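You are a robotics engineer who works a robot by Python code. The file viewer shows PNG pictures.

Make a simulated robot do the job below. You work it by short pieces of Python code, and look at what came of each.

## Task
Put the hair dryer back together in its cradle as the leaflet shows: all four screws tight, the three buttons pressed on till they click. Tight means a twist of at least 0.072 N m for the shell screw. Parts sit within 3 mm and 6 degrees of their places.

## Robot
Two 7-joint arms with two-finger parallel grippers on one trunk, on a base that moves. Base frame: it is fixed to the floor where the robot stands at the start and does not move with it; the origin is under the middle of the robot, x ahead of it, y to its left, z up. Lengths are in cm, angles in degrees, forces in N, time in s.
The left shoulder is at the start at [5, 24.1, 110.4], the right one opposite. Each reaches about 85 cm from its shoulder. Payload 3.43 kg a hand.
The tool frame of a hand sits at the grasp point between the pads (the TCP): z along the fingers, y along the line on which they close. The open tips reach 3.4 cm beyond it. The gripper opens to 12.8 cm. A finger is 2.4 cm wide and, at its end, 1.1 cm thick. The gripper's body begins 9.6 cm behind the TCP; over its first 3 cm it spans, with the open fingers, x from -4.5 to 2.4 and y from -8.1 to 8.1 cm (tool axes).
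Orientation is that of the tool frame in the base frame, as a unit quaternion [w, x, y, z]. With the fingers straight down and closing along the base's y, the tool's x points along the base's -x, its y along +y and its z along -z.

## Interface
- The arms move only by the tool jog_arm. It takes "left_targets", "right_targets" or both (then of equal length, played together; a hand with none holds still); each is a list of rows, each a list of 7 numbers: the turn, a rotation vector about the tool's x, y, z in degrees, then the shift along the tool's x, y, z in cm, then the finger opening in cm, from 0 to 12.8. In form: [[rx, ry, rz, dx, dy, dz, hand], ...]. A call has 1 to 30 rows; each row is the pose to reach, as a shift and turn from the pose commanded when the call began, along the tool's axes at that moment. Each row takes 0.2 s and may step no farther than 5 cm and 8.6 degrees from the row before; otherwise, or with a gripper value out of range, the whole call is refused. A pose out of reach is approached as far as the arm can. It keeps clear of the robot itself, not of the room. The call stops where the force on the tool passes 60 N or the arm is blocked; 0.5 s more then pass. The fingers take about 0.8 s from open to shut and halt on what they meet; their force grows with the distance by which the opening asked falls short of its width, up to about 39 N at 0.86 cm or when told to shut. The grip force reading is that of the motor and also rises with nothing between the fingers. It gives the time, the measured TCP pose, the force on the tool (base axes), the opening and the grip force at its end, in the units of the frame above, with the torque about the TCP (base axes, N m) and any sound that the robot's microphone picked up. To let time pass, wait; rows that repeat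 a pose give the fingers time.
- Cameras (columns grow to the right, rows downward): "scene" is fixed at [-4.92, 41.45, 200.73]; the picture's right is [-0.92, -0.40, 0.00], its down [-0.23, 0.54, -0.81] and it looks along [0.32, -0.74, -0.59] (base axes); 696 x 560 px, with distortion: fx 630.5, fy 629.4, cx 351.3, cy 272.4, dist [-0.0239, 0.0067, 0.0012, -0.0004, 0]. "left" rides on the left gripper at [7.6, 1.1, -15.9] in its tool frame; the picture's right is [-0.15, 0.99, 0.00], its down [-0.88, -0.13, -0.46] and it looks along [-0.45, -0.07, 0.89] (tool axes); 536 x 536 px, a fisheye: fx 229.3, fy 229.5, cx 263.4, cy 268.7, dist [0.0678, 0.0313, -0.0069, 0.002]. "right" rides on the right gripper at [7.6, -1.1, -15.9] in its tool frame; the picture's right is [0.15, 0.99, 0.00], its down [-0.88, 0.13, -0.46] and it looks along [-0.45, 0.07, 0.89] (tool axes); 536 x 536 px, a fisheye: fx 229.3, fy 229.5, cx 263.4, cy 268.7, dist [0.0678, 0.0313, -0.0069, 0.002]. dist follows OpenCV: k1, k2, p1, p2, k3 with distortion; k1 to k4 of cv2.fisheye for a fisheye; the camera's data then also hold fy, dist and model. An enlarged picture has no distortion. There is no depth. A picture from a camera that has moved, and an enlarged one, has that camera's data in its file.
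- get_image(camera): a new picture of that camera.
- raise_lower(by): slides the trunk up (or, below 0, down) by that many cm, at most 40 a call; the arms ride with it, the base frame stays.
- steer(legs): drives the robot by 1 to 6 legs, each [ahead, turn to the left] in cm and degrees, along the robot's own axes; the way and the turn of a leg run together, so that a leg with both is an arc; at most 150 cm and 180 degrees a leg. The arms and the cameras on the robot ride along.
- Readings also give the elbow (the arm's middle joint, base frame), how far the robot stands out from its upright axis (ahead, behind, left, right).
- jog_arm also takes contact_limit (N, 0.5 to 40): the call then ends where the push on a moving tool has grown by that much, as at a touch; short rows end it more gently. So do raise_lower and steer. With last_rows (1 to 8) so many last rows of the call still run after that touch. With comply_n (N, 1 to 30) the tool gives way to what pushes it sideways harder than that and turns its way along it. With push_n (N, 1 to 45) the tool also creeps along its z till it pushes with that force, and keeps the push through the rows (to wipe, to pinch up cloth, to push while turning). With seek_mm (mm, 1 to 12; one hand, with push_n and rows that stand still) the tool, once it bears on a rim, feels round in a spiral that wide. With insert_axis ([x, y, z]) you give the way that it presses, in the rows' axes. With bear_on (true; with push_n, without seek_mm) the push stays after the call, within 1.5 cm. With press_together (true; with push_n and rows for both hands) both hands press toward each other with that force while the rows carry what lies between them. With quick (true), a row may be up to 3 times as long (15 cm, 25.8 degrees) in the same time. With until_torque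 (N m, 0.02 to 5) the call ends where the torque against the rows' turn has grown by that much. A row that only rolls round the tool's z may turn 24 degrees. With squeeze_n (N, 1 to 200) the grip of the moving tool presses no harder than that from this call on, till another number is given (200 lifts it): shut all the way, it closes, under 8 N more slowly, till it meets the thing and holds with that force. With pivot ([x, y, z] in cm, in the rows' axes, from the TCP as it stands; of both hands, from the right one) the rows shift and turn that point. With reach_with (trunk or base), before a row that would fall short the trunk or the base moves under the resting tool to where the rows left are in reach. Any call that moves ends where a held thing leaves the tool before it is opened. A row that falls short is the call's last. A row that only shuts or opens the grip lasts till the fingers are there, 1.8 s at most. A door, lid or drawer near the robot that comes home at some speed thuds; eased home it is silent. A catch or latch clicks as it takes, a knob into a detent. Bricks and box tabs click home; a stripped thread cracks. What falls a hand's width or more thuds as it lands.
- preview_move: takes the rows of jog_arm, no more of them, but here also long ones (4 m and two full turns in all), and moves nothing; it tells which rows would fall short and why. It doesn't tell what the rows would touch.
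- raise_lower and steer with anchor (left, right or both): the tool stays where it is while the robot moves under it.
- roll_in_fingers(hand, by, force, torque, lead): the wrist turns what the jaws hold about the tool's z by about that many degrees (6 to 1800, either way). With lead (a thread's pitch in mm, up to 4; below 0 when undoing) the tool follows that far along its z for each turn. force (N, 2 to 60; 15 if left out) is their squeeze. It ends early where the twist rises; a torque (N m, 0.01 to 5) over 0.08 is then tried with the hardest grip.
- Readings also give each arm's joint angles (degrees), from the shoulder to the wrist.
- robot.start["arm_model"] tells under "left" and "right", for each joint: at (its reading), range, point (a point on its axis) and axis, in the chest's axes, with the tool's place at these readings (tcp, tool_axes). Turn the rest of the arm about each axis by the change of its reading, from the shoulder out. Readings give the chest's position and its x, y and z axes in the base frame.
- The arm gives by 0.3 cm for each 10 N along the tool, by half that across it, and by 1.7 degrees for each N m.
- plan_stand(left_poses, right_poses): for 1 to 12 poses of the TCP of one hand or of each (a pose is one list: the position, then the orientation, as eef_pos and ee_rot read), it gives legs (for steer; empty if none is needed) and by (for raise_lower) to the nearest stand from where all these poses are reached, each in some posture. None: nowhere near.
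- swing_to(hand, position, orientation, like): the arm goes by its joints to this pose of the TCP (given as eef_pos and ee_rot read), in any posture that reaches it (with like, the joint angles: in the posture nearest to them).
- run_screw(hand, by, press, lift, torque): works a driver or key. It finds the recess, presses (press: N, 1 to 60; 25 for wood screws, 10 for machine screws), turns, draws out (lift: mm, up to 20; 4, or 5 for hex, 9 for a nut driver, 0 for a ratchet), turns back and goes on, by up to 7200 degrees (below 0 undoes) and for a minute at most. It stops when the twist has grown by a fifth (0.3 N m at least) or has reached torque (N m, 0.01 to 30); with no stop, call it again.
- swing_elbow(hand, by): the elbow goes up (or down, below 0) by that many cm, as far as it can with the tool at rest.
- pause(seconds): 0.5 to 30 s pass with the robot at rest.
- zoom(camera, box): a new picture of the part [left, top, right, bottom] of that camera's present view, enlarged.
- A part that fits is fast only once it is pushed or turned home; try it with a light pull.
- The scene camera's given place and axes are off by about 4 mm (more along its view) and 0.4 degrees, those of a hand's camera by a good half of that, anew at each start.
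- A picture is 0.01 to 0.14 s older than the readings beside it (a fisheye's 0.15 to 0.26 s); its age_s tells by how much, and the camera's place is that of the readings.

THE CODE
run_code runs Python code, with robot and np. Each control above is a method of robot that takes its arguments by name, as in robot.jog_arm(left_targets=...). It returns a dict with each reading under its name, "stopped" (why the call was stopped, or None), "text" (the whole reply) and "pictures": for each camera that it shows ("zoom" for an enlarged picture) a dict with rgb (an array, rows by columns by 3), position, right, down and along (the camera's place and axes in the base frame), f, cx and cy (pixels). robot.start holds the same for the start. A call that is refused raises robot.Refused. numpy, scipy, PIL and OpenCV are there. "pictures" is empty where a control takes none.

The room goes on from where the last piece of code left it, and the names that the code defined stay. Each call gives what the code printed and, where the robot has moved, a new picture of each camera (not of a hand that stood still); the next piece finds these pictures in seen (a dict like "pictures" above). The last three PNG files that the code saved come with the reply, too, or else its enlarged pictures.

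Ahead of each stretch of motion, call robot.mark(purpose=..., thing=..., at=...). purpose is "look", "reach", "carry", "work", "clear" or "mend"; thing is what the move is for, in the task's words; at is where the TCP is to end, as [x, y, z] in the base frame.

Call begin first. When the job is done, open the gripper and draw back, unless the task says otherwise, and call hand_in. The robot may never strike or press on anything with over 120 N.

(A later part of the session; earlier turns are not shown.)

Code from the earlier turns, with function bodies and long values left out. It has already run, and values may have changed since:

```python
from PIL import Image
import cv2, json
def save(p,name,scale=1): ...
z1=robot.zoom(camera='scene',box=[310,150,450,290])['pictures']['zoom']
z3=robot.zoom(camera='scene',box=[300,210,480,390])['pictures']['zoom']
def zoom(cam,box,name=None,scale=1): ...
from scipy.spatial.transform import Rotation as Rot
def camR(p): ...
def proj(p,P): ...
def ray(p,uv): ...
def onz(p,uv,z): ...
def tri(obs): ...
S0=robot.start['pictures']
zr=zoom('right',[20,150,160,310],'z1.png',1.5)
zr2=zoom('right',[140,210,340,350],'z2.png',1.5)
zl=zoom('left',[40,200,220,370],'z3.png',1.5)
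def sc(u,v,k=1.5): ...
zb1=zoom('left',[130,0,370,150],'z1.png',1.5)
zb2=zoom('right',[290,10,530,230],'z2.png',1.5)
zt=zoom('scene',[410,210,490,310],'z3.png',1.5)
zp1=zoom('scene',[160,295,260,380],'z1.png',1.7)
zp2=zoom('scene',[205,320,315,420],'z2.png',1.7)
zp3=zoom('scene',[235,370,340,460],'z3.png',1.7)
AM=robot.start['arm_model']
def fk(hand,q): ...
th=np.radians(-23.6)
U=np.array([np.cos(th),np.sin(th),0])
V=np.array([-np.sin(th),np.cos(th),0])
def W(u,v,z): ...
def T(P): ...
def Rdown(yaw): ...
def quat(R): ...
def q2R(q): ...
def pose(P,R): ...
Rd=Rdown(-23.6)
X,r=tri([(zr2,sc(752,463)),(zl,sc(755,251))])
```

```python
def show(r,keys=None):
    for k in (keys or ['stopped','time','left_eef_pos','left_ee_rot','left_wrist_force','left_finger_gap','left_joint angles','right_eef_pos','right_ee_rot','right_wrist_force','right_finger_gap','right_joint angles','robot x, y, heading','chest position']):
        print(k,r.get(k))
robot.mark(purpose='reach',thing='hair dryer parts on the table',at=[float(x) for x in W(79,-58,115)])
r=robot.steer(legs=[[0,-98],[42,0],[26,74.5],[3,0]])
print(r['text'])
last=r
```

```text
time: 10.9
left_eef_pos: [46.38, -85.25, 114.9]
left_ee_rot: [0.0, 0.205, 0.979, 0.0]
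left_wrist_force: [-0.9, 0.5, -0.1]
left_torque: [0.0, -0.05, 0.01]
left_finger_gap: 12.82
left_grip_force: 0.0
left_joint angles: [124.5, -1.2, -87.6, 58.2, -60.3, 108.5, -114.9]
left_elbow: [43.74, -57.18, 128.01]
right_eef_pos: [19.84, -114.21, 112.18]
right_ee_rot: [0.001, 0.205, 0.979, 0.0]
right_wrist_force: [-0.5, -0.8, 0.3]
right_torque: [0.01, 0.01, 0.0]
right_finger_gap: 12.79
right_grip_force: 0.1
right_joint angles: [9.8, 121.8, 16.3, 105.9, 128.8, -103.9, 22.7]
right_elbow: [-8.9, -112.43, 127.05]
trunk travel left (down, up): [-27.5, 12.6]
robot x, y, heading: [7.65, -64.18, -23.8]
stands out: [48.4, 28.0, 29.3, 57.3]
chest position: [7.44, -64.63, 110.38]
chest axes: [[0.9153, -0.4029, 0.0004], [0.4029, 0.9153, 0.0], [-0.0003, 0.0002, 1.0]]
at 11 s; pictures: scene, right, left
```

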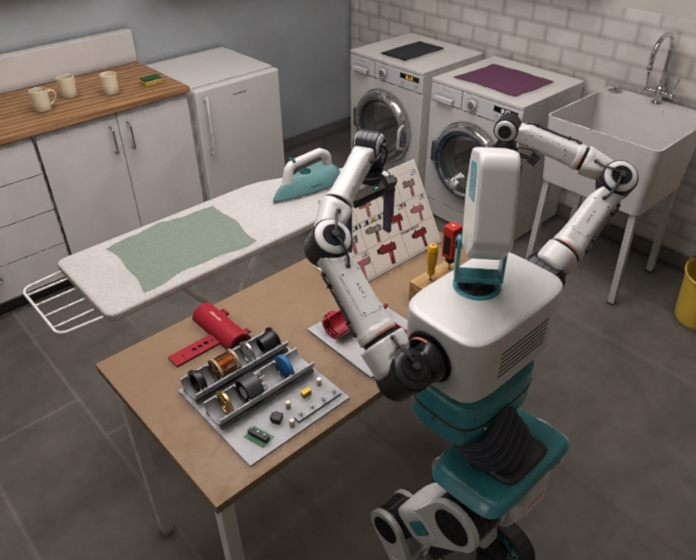

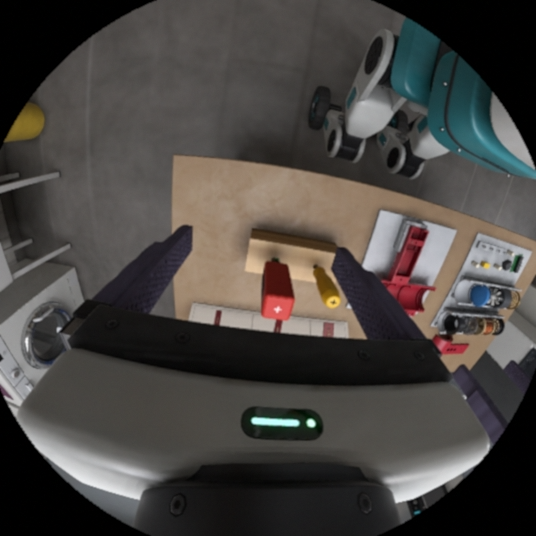

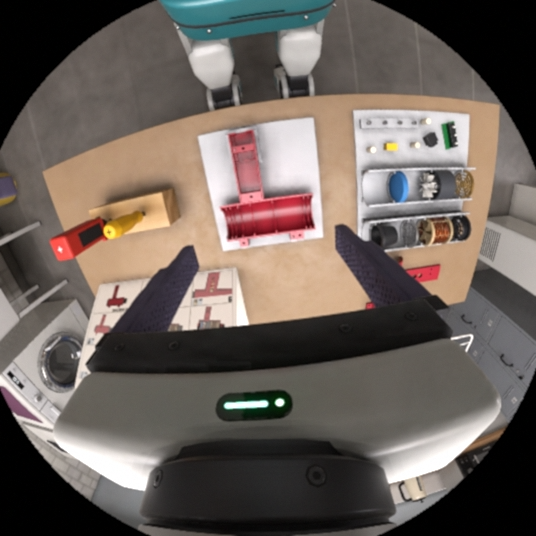

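```python
STORE={}
def grab(name,cam,box,out=None,scale=1.6):
    r=robot.zoom(camera=cam,box=[float(b) for b in box]); p=dict(r['pictures']['zoom']); p['cam']=cam
    if cam!='scene':
        p['tcp']=np.array(last[cam+'_eef_pos']); p['R']=q2R(last[cam+'_ee_rot'])
    p['scale']=scale
    STORE[name]=p
    if out: save(p,out,scale)
    return p
print(r.keys())
print(robot.zoom(camera='left',box=[200,120,330,250]).keys())
grab('L1cr','left',[205,125,330,250],'z1.png',2)
grab('L1tray','left',[350,105,485,255],'z2.png',2)
grab('R1cr','right',[365,210,470,320],'z3.png',2)
```

```text
dict_keys(['stopped', 'text', 'time', 'left_eef_pos', 'left_ee_rot', 'left_wrist_force', 'left_torque', 'left_finger_gap', 'left_grip_force', 'left_joint angles', 'left_elbow', 'right_eef_pos', 'right_ee_rot', 'right_wrist_force', 'right_torque', 'right_finger_gap', 'right_grip_force', 'right_joint angles', 'right_elbow', 'trunk travel left (down, up)', 'robot x, y, heading', 'stands out', 'chest position', 'chest axes', 'pictures'])
dict_keys(['stopped', 'text', '3.53 times; it has an f, cx and cy of its own', 'pictures'])
at 11 s; pictures: z1.png, z2.png, z3.png
```

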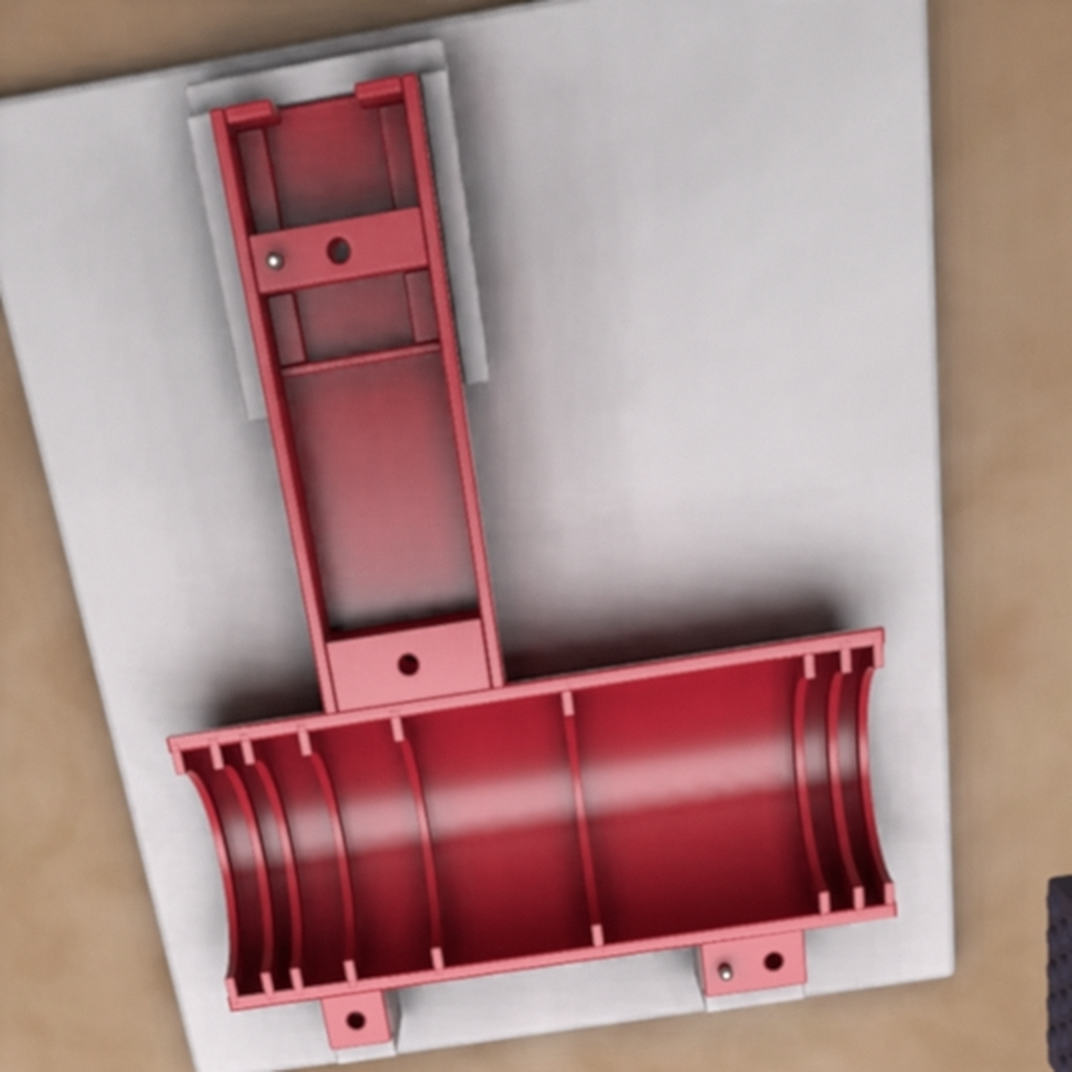

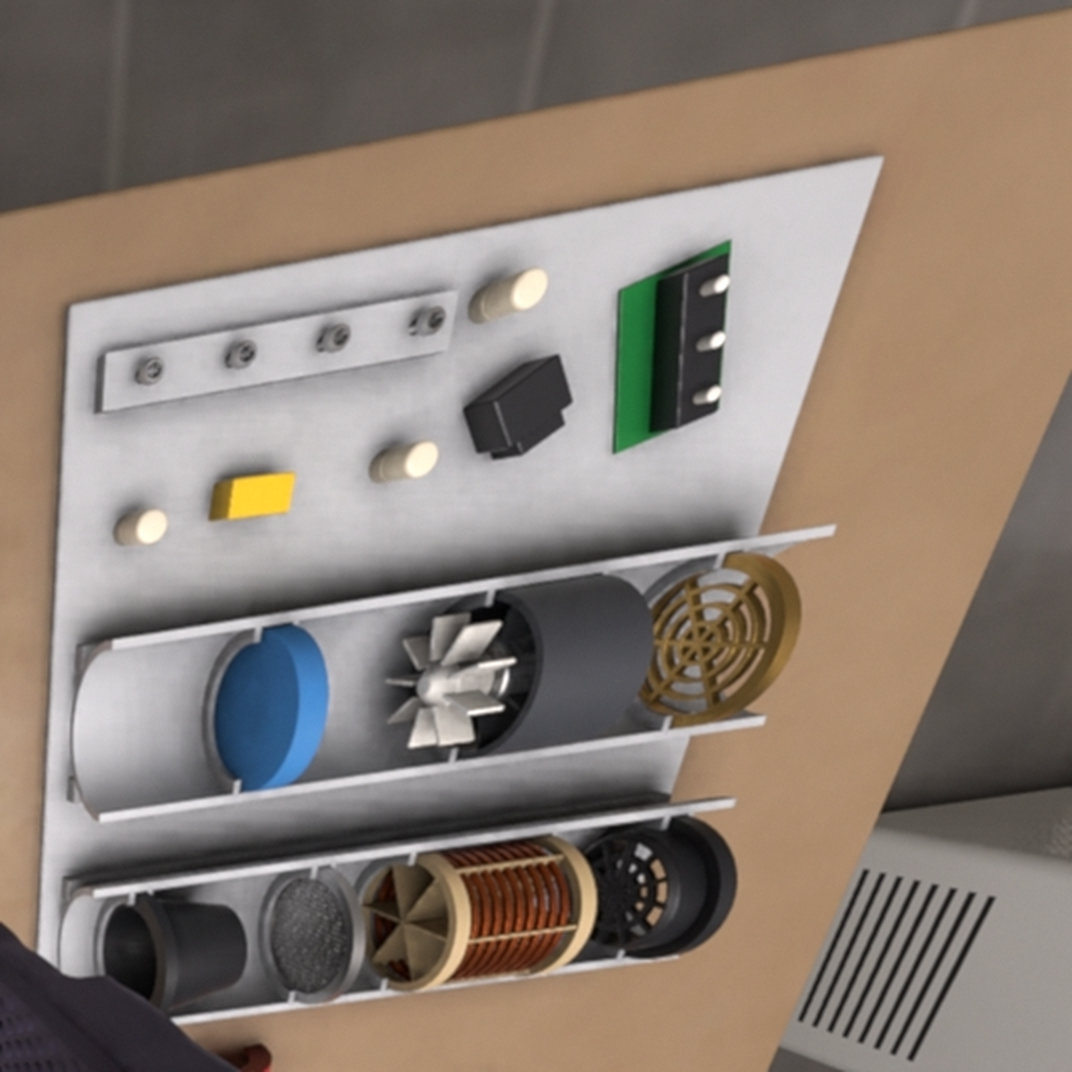

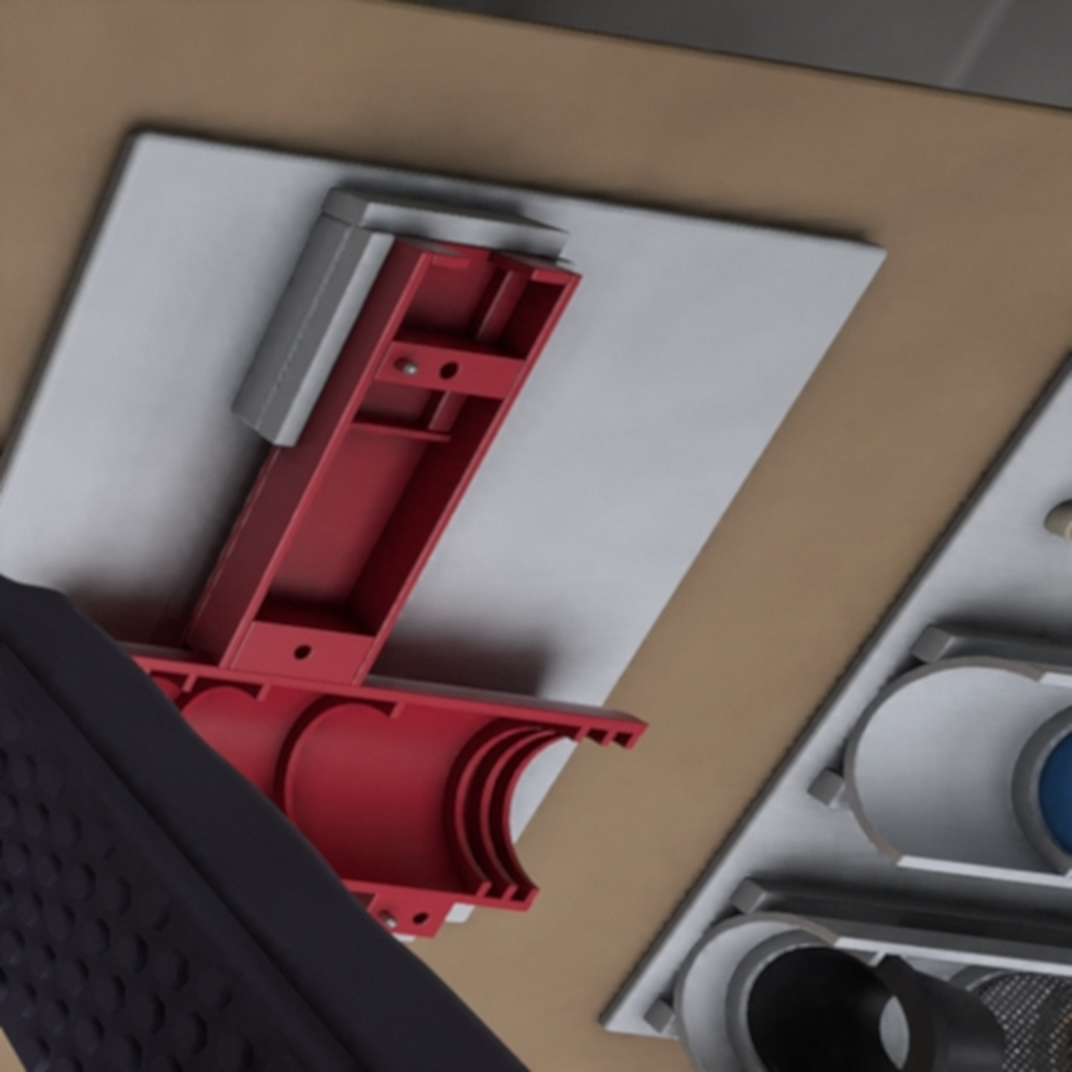

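```python
grab('L1bar','left',[220,165,318,250],'z1.png',2.2)
grab('L1han','left',[212,125,288,205],'z2.png',2.2)
grab('L1tr1','left',[385,145,475,222],None,2.2)
grab('L1tr2','left',[375,190,475,260],None,2.2)
grab('L1sm1','left',[352,105,430,170],None,2.2)
grab('L1sm2','left',[400,105,478,170],None,2.2)
grab('L1drv','left',[45,180,185,270],None,2)
grab('R1drv','right',[240,220,350,325],'z3.png',2)
grab('R1tray','right',[430,230,536,360],None,2)
grab('S1tray','scene',[175,320,320,440],None,2)
grab('S1top','scene',[160,295,260,380],None,2)
grab('S1drv','scene',[400,215,480,305],None,2)
print({k:(v['f'],v['rgb'].shape) for k,v in STORE.items()})
```

```text
{'L1cr': (848.6, (536, 536, 3)), 'L1tray': (484.4, (536, 536, 3)), 'R1cr': (778.2, (536, 536, 3)), 'L1bar': (1172.9, (536, 536, 3)), 'L1han': (1267.8, (536, 536, 3)), 'L1tr1': (754.1, (536, 536, 3)), 'L1tr2': (766.2, (536, 536, 3)), 'L1sm1': (961.3, (536, 536, 3)), 'L1sm2': (733.6, (536, 536, 3)), 'L1drv': (569.9, (536, 536, 3)), 'R1drv': (1065.7, (536, 536, 3)), 'R1tray': (491.0, (536, 536, 3)), 'S1tray': (2939.2, (562, 696, 3)), 'S1top': (4155.1, (562, 696, 3)), 'S1drv': (3921.7, (562, 696, 3))}
at 11 s; pictures: z1.png, z2.png, z3.png
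```

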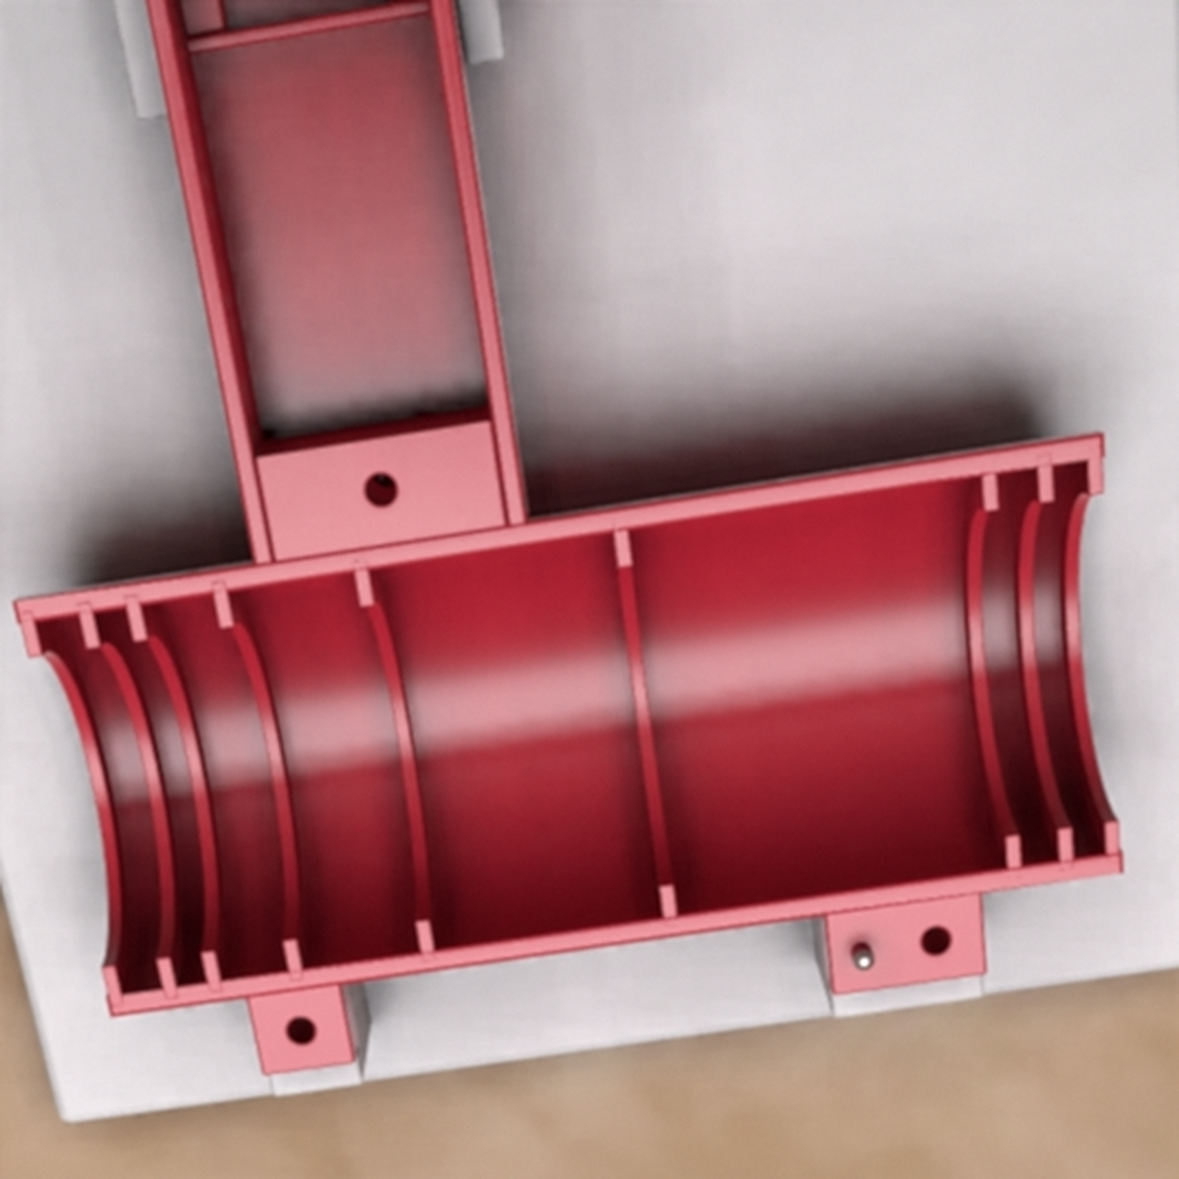

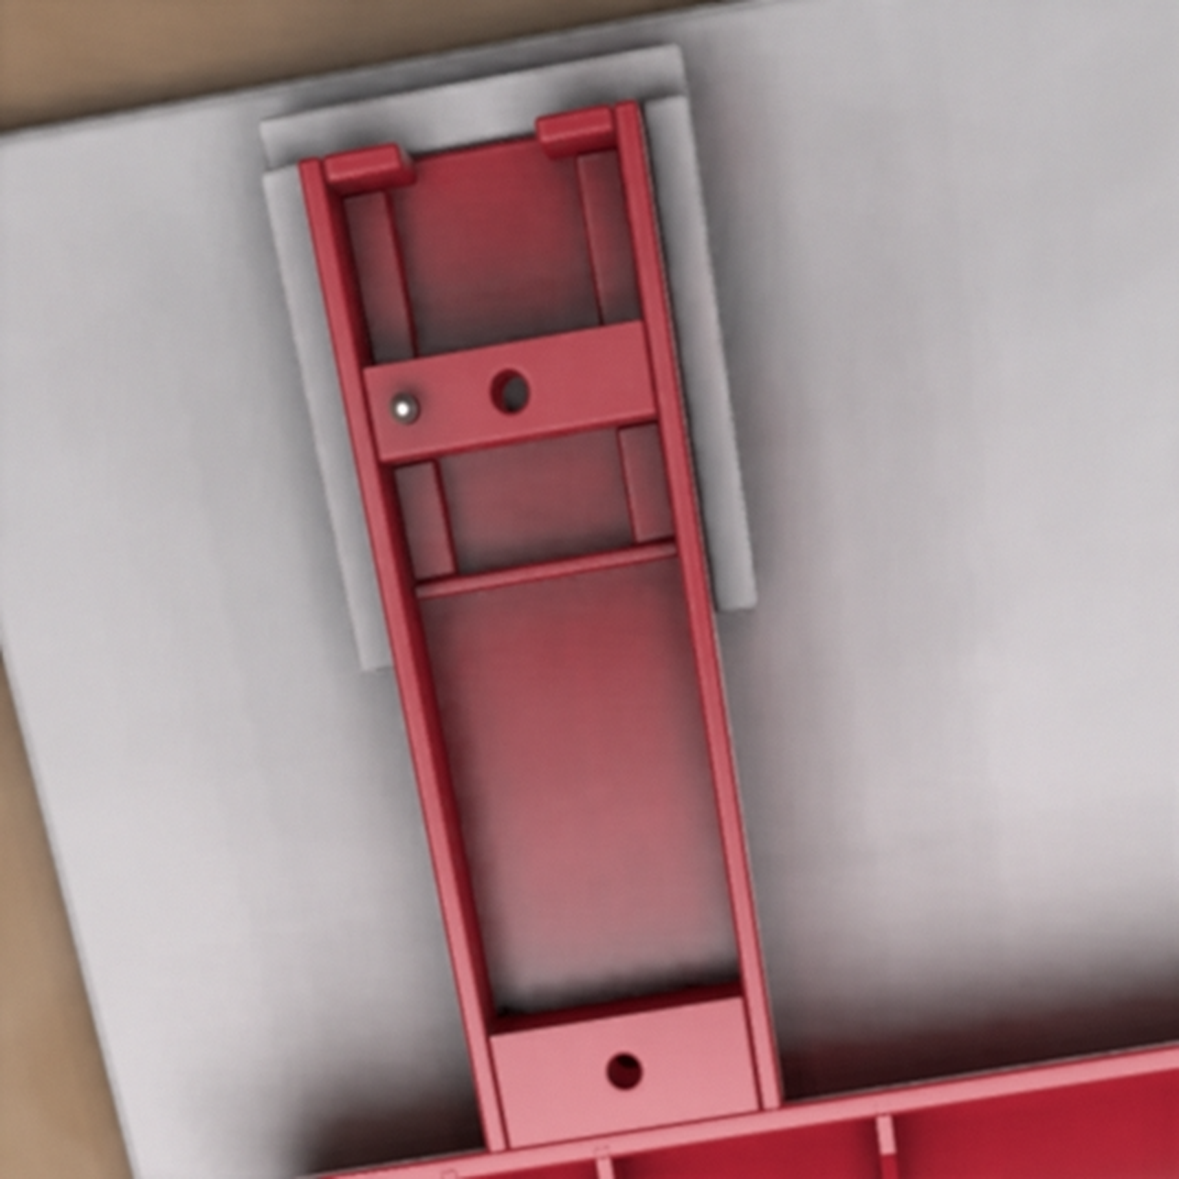

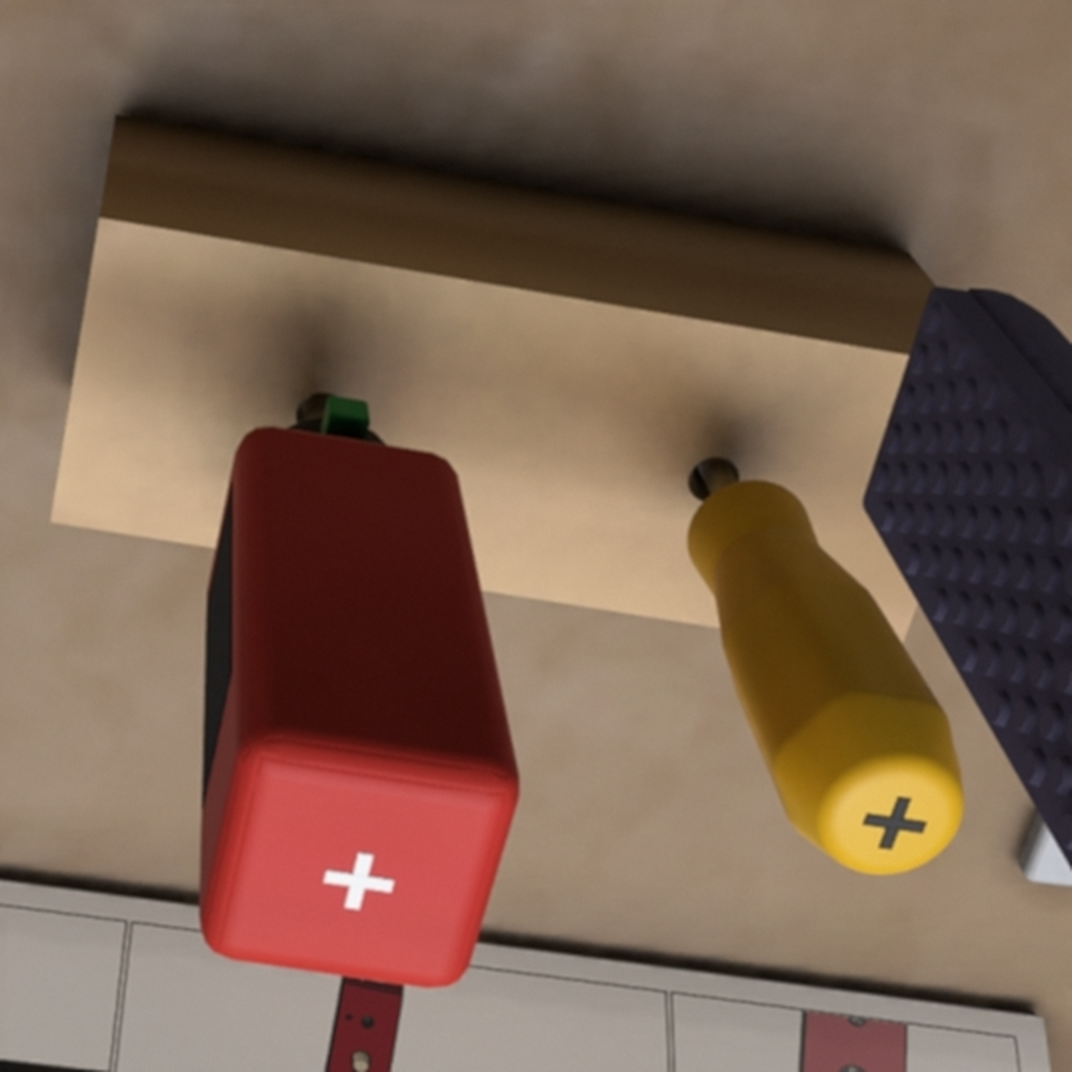

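```python
def px(p,u,v):
    k=p.get('scale',1); return ((u+0.5)/k-0.5,(v+0.5)/k-0.5)
def O(name,u,v): p=STORE[name]; return (p,px(p,u,v))
for nm,p,cam,k in [('R0cr',zr,'right',1.5),('R0sm',zr2,'right',1.5),('L0tray',zl,'left',1.5),('S0top',zp1,'scene',1.7),('S0tr',zp2,'scene',1.7),('S0sm',zp3,'scene',1.7),('S0drv',zt,'scene',1.5),('S0cr',z3,'scene',1)]:
    p['cam']=cam; p['scale']=k
    if cam!='scene': p['tcp']=np.array(robot.start[cam+'_eef_pos']); p['R']=q2R(robot.start[cam+'_ee_rot'])
    STORE[nm]=p
H={'H1':[O('L1han',510,390),O('R1cr',449,370),O('R0cr',392,347)],
'H2':[O('L1han',624,1070),O('R1cr',302,652),O('R0cr',374,481)],
'H3':[O('L1bar',301,1030),O('R0cr',306,572)],
'H4':[O('L1bar',936,940),O('R1cr',420,917),O('R0cr',497,652)]}
for k,o in H.items():
    X,res=tri(o); print(k,T(X),res)
def rectify(p,z,u0,u1,v0,v1,res=0.02,grid=1.0,name=None,Wf=None):
    Wf=Wf or W
    us=np.arange(u1,u0,-res); vs=np.arange(v1,v0,-res)
    UU,VV=np.meshgrid(us,vs,indexing='ij')
    o=Wf(0,0,z); eu=Wf(1,0,z)-o; ev=Wf(0,1,z)-o
    P=o+UU[...,None]*eu+VV[...,None]*ev
    uv=proj(p,P.reshape(-1,3)).reshape(len(us),len(vs),2).astype(np.float32)
    im=cv2.remap(p['rgb'],uv[...,0],uv[...,1],cv2.INTER_CUBIC)
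    raw=im.copy()
    if grid:
        for u in np.arange(np.ceil(u0/grid)*grid,u1,grid):
            y=int(round((u1-u)/res)); cv2.line(im,(0,y),(12,y),(0,255,0),1); cv2.putText(im,'%g'%round(u,2),(14,y+4),0,0.4,(0,255,0),1)
            for v in np.arange(np.ceil(v0/grid)*grid,v1,grid):
                x=int(round((v1-v)/res)); cv2.circle(im,(x,y),1,(0,255,0),-1)
        for v in np.arange(np.ceil(v0/grid)*grid,v1,grid):
            x=int(round((v1-v)/res)); cv2.line(im,(x,0),(x,12),(0,255,0),1); cv2.putText(im,'%g'%round(v,2),(x-12,24),0,0.4,(0,255,0),1)
    if name: Image.fromarray(im).save(name)
    return raw
_=rectify(STORE['L1cr'],83.5,64,92,-73,-51,res=0.025,name='z1.png')
```

```text
H1 [ 66.459 -62.183  85.51 ] [0.259 0.108 0.213]
H2 [ 75.896 -62.209  85.517] [0.279 0.155 0.192]
H3 [ 84.93  -65.1    86.013] [0.151 0.151]
H4 [ 85.301 -53.499  85.532] [0.259 0.169 0.143]
at 11 s; pictures: z1.png
```

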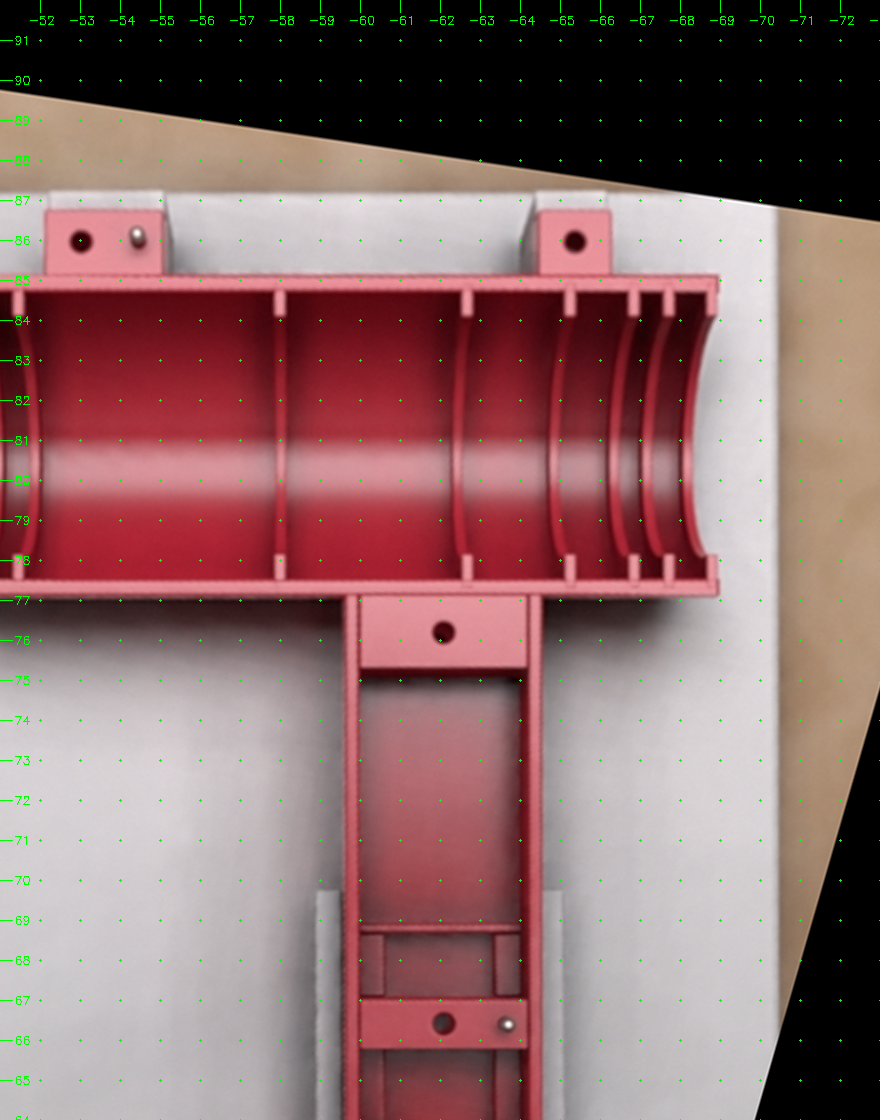

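```python
from scipy.spatial.transform import Slerp
YAW0=-23.6
def RD(phi,base=None): return Rdown((YAW0 if base is None else base)+phi)
def cur(hand): return np.array(last[hand+'_eef_pos'],float), q2R(last[hand+'_ee_rot'])
CMD={h:cur(h) for h in ('left','right')}
GRIP={'left':12.8,'right':12.8}
def path_rows(hand,wps,vmax=4.2,wmax=7.5,nmin=2,blend=3.0,start=None,n=None,ease=True):
    """wps: list of (P,R,grip). Smooth path from the commanded pose; returns rows and absolute poses."""
    P0,R0=start or CMD[hand]
    Ps=[P0]+[np.array(w[0],float) for w in wps]; Rs=[R0]+[w[1] for w in wps]; Gs=[GRIP[hand]]+[w[2] for w in wps]
    seg=[max(np.linalg.norm(Ps[i+1]-Ps[i])/vmax, np.degrees(Rot.from_matrix(Rs[i].T@Rs[i+1]).magnitude())/wmax,1e-3) for i in range(len(wps))]
    S=np.r_[0,np.cumsum(seg)]; L=S[-1]
    sl=Slerp(S,Rot.from_matrix(np.array(Rs)))
    def lin(s): s=np.clip(s,0,L); return np.array([np.interp(s,S,[p[k] for p in Ps]) for k in range(3)])
    def pos(s):
        w=min(blend/vmax,s,L-s)
        if w<=1e-9 or len(wps)==1: return lin(s)
        return np.mean([lin(s+t) for t in np.linspace(-w,w,11)],0)
    if n is None: n=max(nmin,int(np.ceil(L+(2.0 if ease else 0))))
    if ease:
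        ta=min(2.0,n/2); v=L/(n-ta)
        def sf(t): return 0.5*v*t*t/ta if t<ta else (L-0.5*v*(n-t)**2/ta if t>n-ta else v*(t-ta/2))
    else: sf=lambda t: L*t/n
    rows=[];ab=[]
    for i in range(1,n+1):
        s=min(max(sf(i),0),L); P=pos(s); R=sl([s]).as_matrix()[0]; g=float(np.interp(s,S,Gs))
        rows.append([float(x) for x in np.r_[np.degrees(Rot.from_matrix(R0.T@R).as_rotvec()),R0.T@(P-P0),g]]); ab.append((P,R,g))
    return rows,ab
def yawof(R): 
    x=-R[:,0]; return (np.degrees(np.arctan2(x[1],x[0]))-YAW0+90)%360-90
def tiltof(R): return np.degrees(np.array([R[:,2]@U,R[:,2]@V]))
def rep(hand):
    P,R=cur(hand)
    print(hand,'t',last['time'],'stop',last['stopped'],'| T',T(P),'yaw %.2f'%yawof(R),'tilt',tiltof(R),'| F',T(last[hand+'_wrist_force']),'M',T(last[hand+'_torque']),'gap',last[hand+'_finger_gap'],'gf',last[hand+'_grip_force'],'| q',last[hand+'_joint angles'],'| cmd err',T(P-CMD[hand][0]))
def extra(r):
    std=set(robot.start.keys())
    for l in r['text'].split('\n'):
        if l.split(':')[0] not in std: print('   >',l)
def go(hand,wps,hold=0,kw=None,quiet=False,**pk):
    global last
    rows,ab=path_rows(hand,wps,**pk)
    rows=rows+[rows[-1]]*hold
    r=robot.jog_arm(**{hand+'_targets':rows},**(kw or {}))
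    last=r; GRIP[hand]=ab[-1][2]
    CMD[hand]=(ab[-1][0],ab[-1][1]) if not r['stopped'] else cur(hand)
    if not quiet: rep(hand); extra(r)
    return r
def prev(hand,wps,**pk):
    rows,ab=path_rows(hand,wps,**pk); r=robot.preview_move(**{hand+'_targets':rows}); print(len(rows),r['text']); return r
def mark(purpose,thing,P): robot.mark(purpose=purpose,thing=thing,at=[round(float(x),2) for x in P])
rep('left'); rep('right')
for nm,o in dict(motor_top_right=[O('L1tray',536,655),O('S0tr',588,575)],
   trayA=[O('L1tray',883,157),O('R0sm',590,432),O('L0tray',598,267)],trayB=[O('L1tray',68,303),O('R0sm',148,191),O('L0tray',167,165)],
   tr1_fr=[O('L1tray',113,640),O('S0tr',1110,400),O('L0tray',167,343)],tr1_br=[O('L1tray',101,820),O('S0tr',933,262),O('L0tray',188,422)]).items():
    X,res=tri(o); print(nm,T(X),res)
prev('left',[(W(78.8,-21.5,97),RD(90),9.0)])
```

```text
left t 10.9 stop None | T [ 76.631 -59.552 114.9  ] yaw -0.05 tilt [0. 0.] | F [-1.025  0.098 -0.1  ] M [ 0.02  -0.046  0.01 ] gap 12.82 gf 0.0 | q [124.5, -1.2, -87.6, 58.2, -60.3, 108.5, -114.9] | cmd err [0. 0. 0.]
right t 10.9 stop None | T [ 63.904 -96.715 112.18 ] yaw -0.05 tilt [0.112 0.023] | F [-0.138 -0.933  0.3  ] M [0.005 0.013 0.   ] gap 12.79 gf 0.1 | q [9.8, 121.8, 16.3, 105.9, 128.8, -103.9, 22.7] | cmd err [0. 0. 0.]
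motor_top_right [ 75.842 -22.384  87.586] [0.373 0.373]
trayA [60.914 -7.754 80.41 ] [0.153 0.318 0.246]
trayB [ 60.872 -38.825  80.422] [0.2   0.404 0.309]
tr1_fr [ 73.424 -37.854  84.658] [0.123 0.51  0.469]
tr1_br [ 81.024 -37.802  84.685] [0.106 0.46  0.406]
15 every row is in reach
at 11 s; pictures: scene
```

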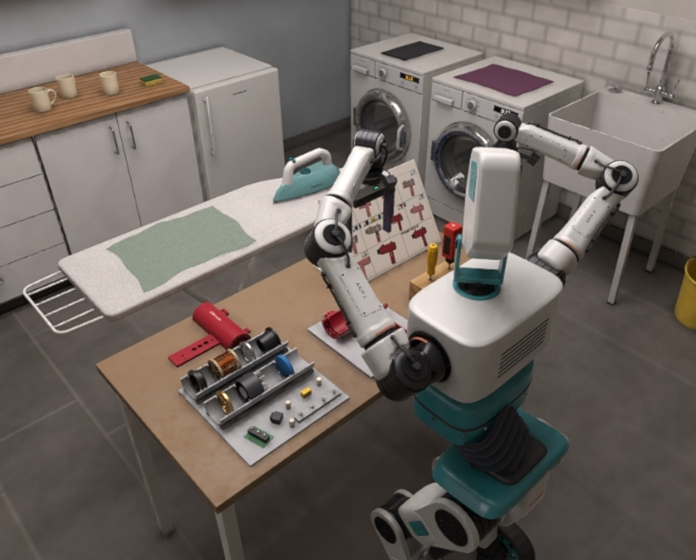

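```python
P=W(77.2,-20.3,96.5)
mark('reach','motor with fan',W(77.2,-20.3,88))
go('left',[(P,RD(90),9.0)])
```

```text
left t 14.4 stop None | T [ 77.287 -20.416  96.45 ] yaw 89.93 tilt [ 0.129 -0.221] | F [0.092 0.04  0.6  ] M [ 0.026 -0.01   0.02 ] gap 9.01 gf 0.0 | q [121.3, 63.9, -112.7, 100.1, -75.8, 93.3, -56.1] | cmd err [ 0.087 -0.116 -0.05 ]
   > left joints allow a turn about the tool's z of: [110.0, -230.0]
at 14 s; pictures: scene, left
```

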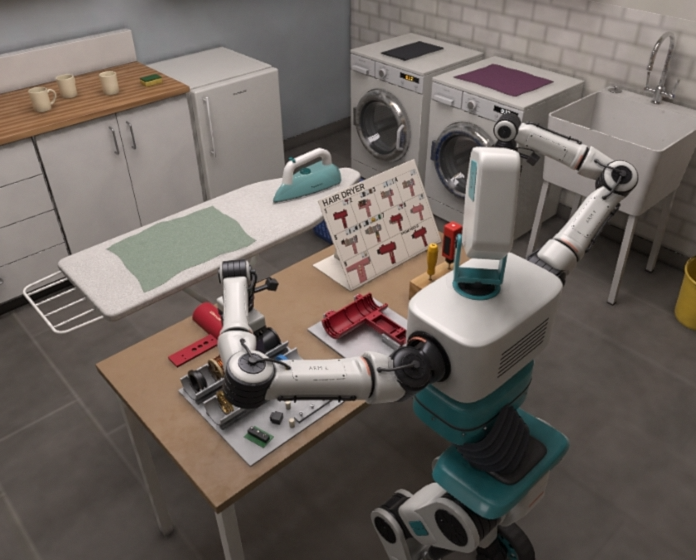

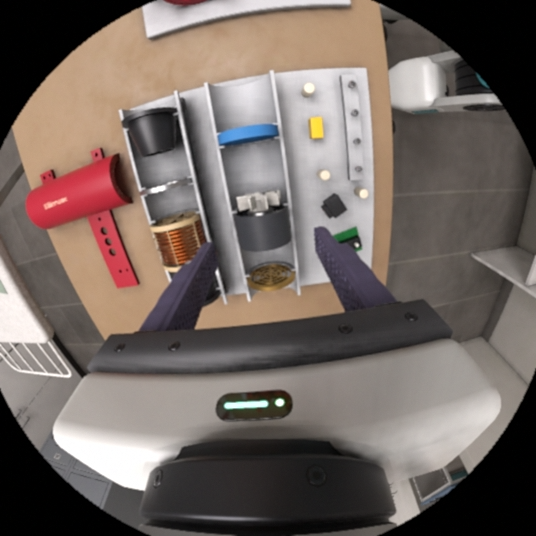

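```python
grab('L2motor','left',[205,180,320,300],'z1.png',2)
grab('L2blue','left',[195,65,300,170],'z2.png',2)
grab('L2noz','left',[110,85,215,205],'z3.png',2)
grab('L2heat','left',[130,170,240,285],None,2)
grab('L2sm1','left',[290,60,380,150],None,2)
grab('L2sm2','left',[300,150,390,260],None,2)
grab('L2top','left',[20,135,160,295],None,2)
grab('L2all','left',[110,60,390,310],None,2)
grab('S2cr','scene',[305,285,425,380],None,2)
grab('S2leaf9','scene',[335,240,405,295],None,2)
for k in ['L0tray','L1cr','L1bar','L2motor','L2blue','L2all','R0cr','R1cr']:
    p=STORE[k]; print(k,p['R'].T@(p['position']-p['tcp']),(camR(p)@p['R']).round(4).ravel(),p['position'])
```

```text
L0tray [  7.588   1.235 -15.75 ] [-0.148  0.989 -0.    -0.88  -0.132 -0.457 -0.452 -0.068  0.89 ] [ 36.34  -2.06 130.63]
L1cr [  7.682   1.013 -15.81 ] [-0.147  0.989 -0.001 -0.88  -0.131 -0.456 -0.451 -0.066  0.89 ] [ 39.75 -81.24 130.71]
L1bar [  7.682   1.013 -15.81 ] [-0.147  0.989 -0.001 -0.88  -0.131 -0.456 -0.451 -0.066  0.89 ] [ 39.75 -81.24 130.71]
L2motor [  7.547   1.225 -15.804] [-0.146  0.989  0.001 -0.88  -0.129 -0.456 -0.451 -0.067  0.89 ] [ 58.49 -56.   112.28]
L2blue [  7.547   1.225 -15.804] [-0.146  0.989  0.001 -0.88  -0.129 -0.456 -0.451 -0.067  0.89 ] [ 58.49 -56.   112.28]
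L2all [  7.547   1.225 -15.804] [-0.146  0.989  0.001 -0.88  -0.129 -0.456 -0.451 -0.067  0.89 ] [ 58.49 -56.   112.28]
R0cr [  7.57  -1.37 -16.09] [ 0.145  0.99   0.    -0.88   0.129 -0.456 -0.451  0.066  0.89 ] [ 23.6  -41.78 128.2 ]
R1cr [  7.635  -1.31  -15.856] [ 0.145  0.989  0.    -0.882  0.129 -0.454 -0.449  0.066  0.891] [  12.29 -112.34  128.02]
at 14 s; pictures: z1.png, z2.png, z3.png
```

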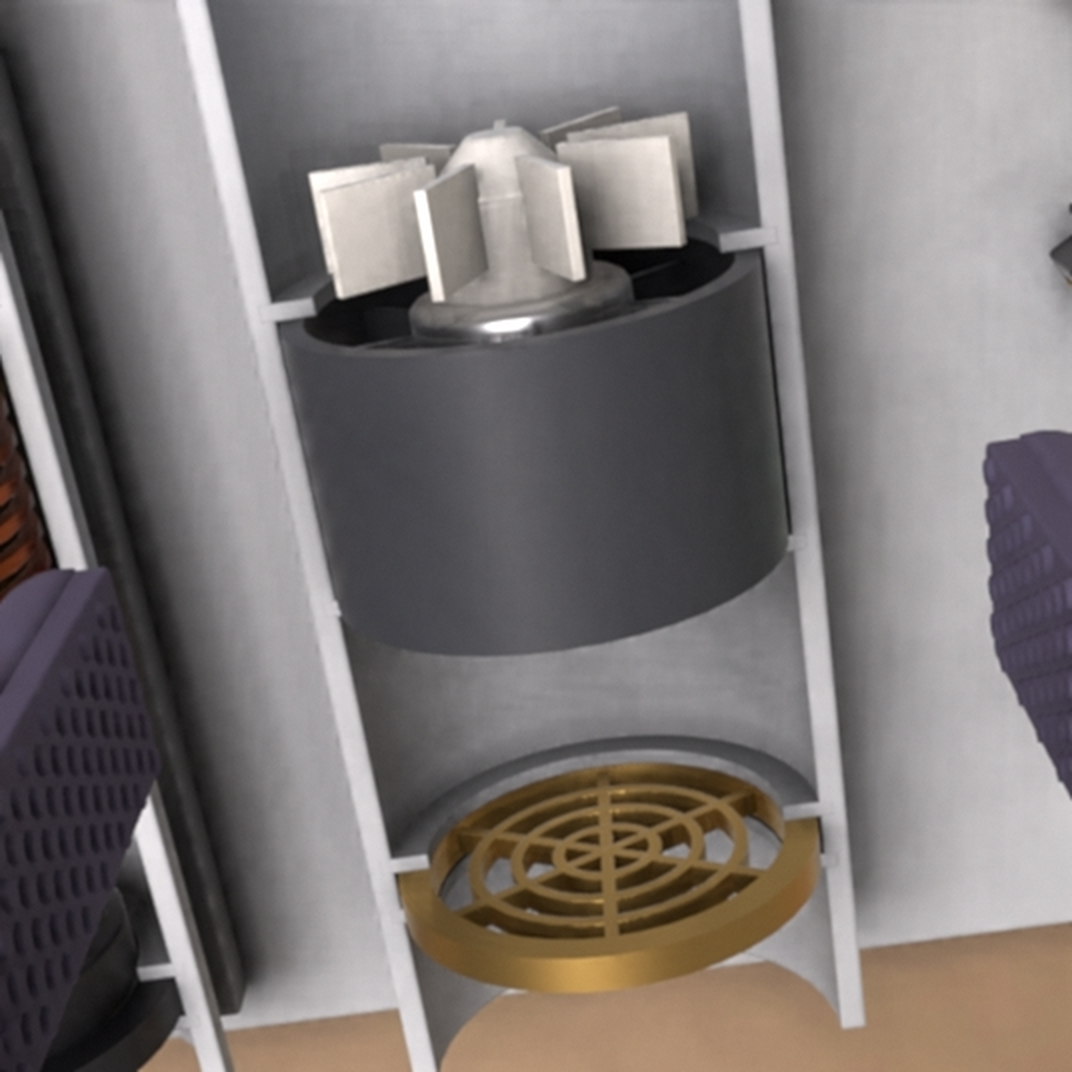

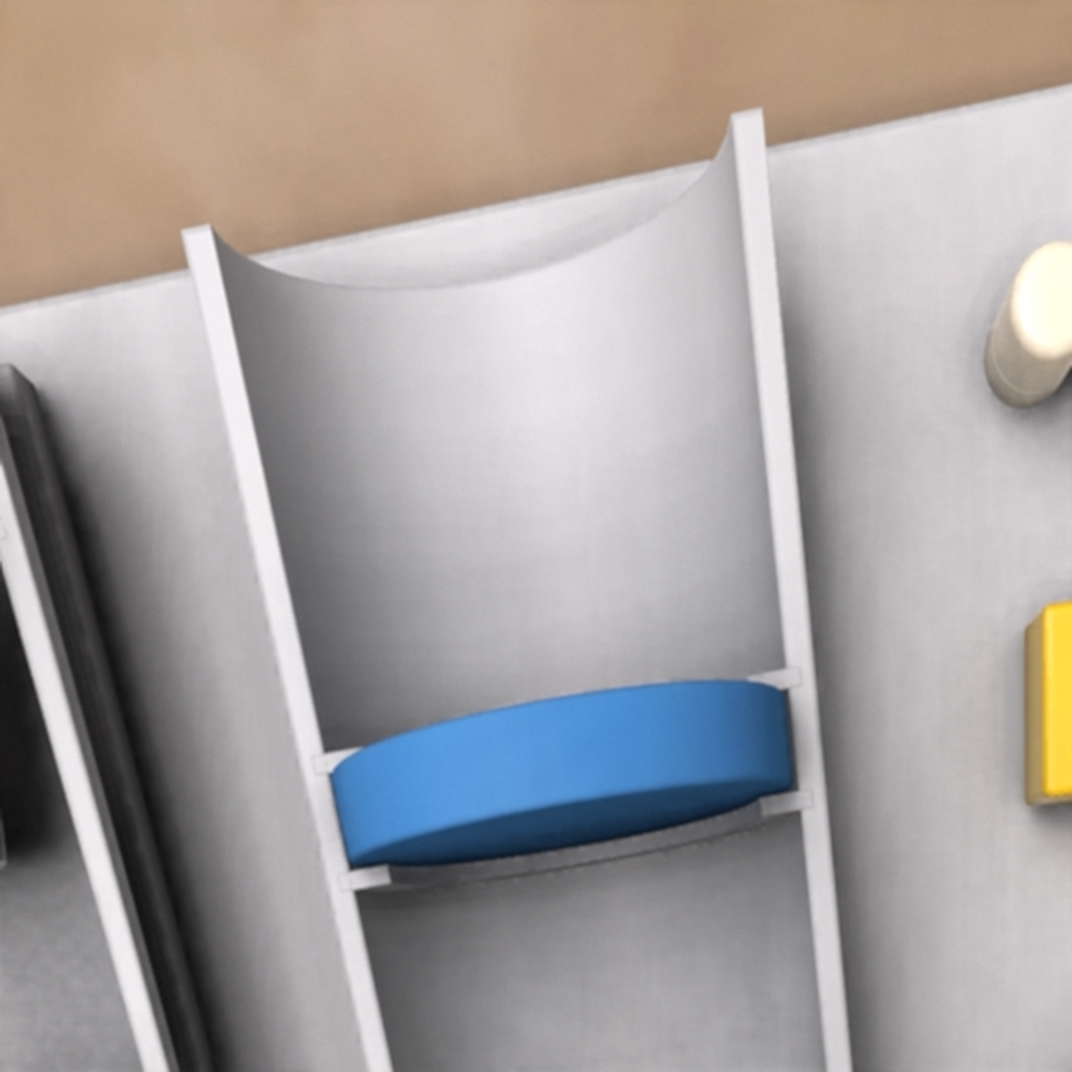

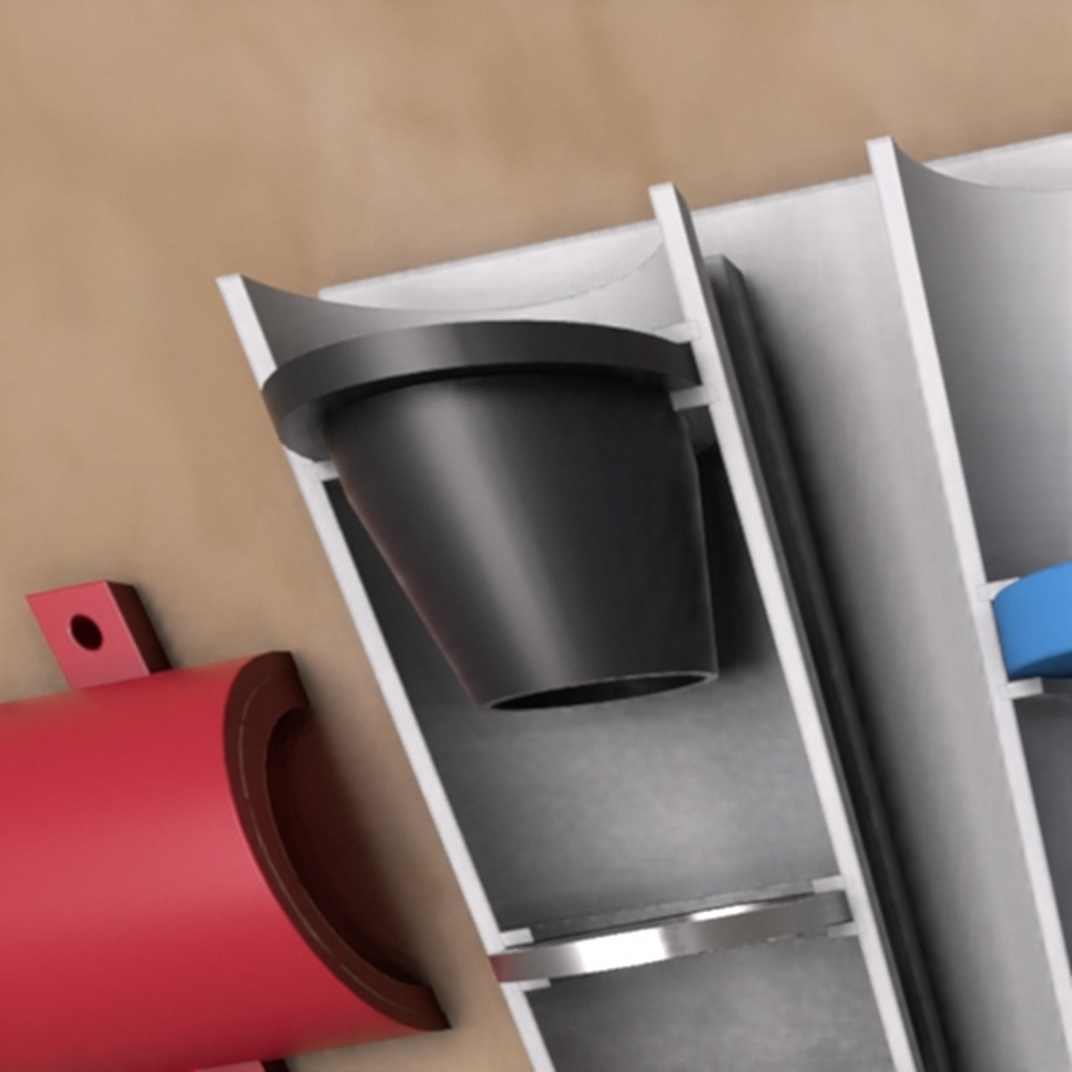

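```python
def view(*names):
    for i,n in enumerate(names): save(STORE[n],'z%d.png'%(i+1),STORE[n]['scale'])
view('L2sm1','L2sm2','L2top')
```

```text
at 14 s; pictures: z1.png, z2.png, z3.png
```

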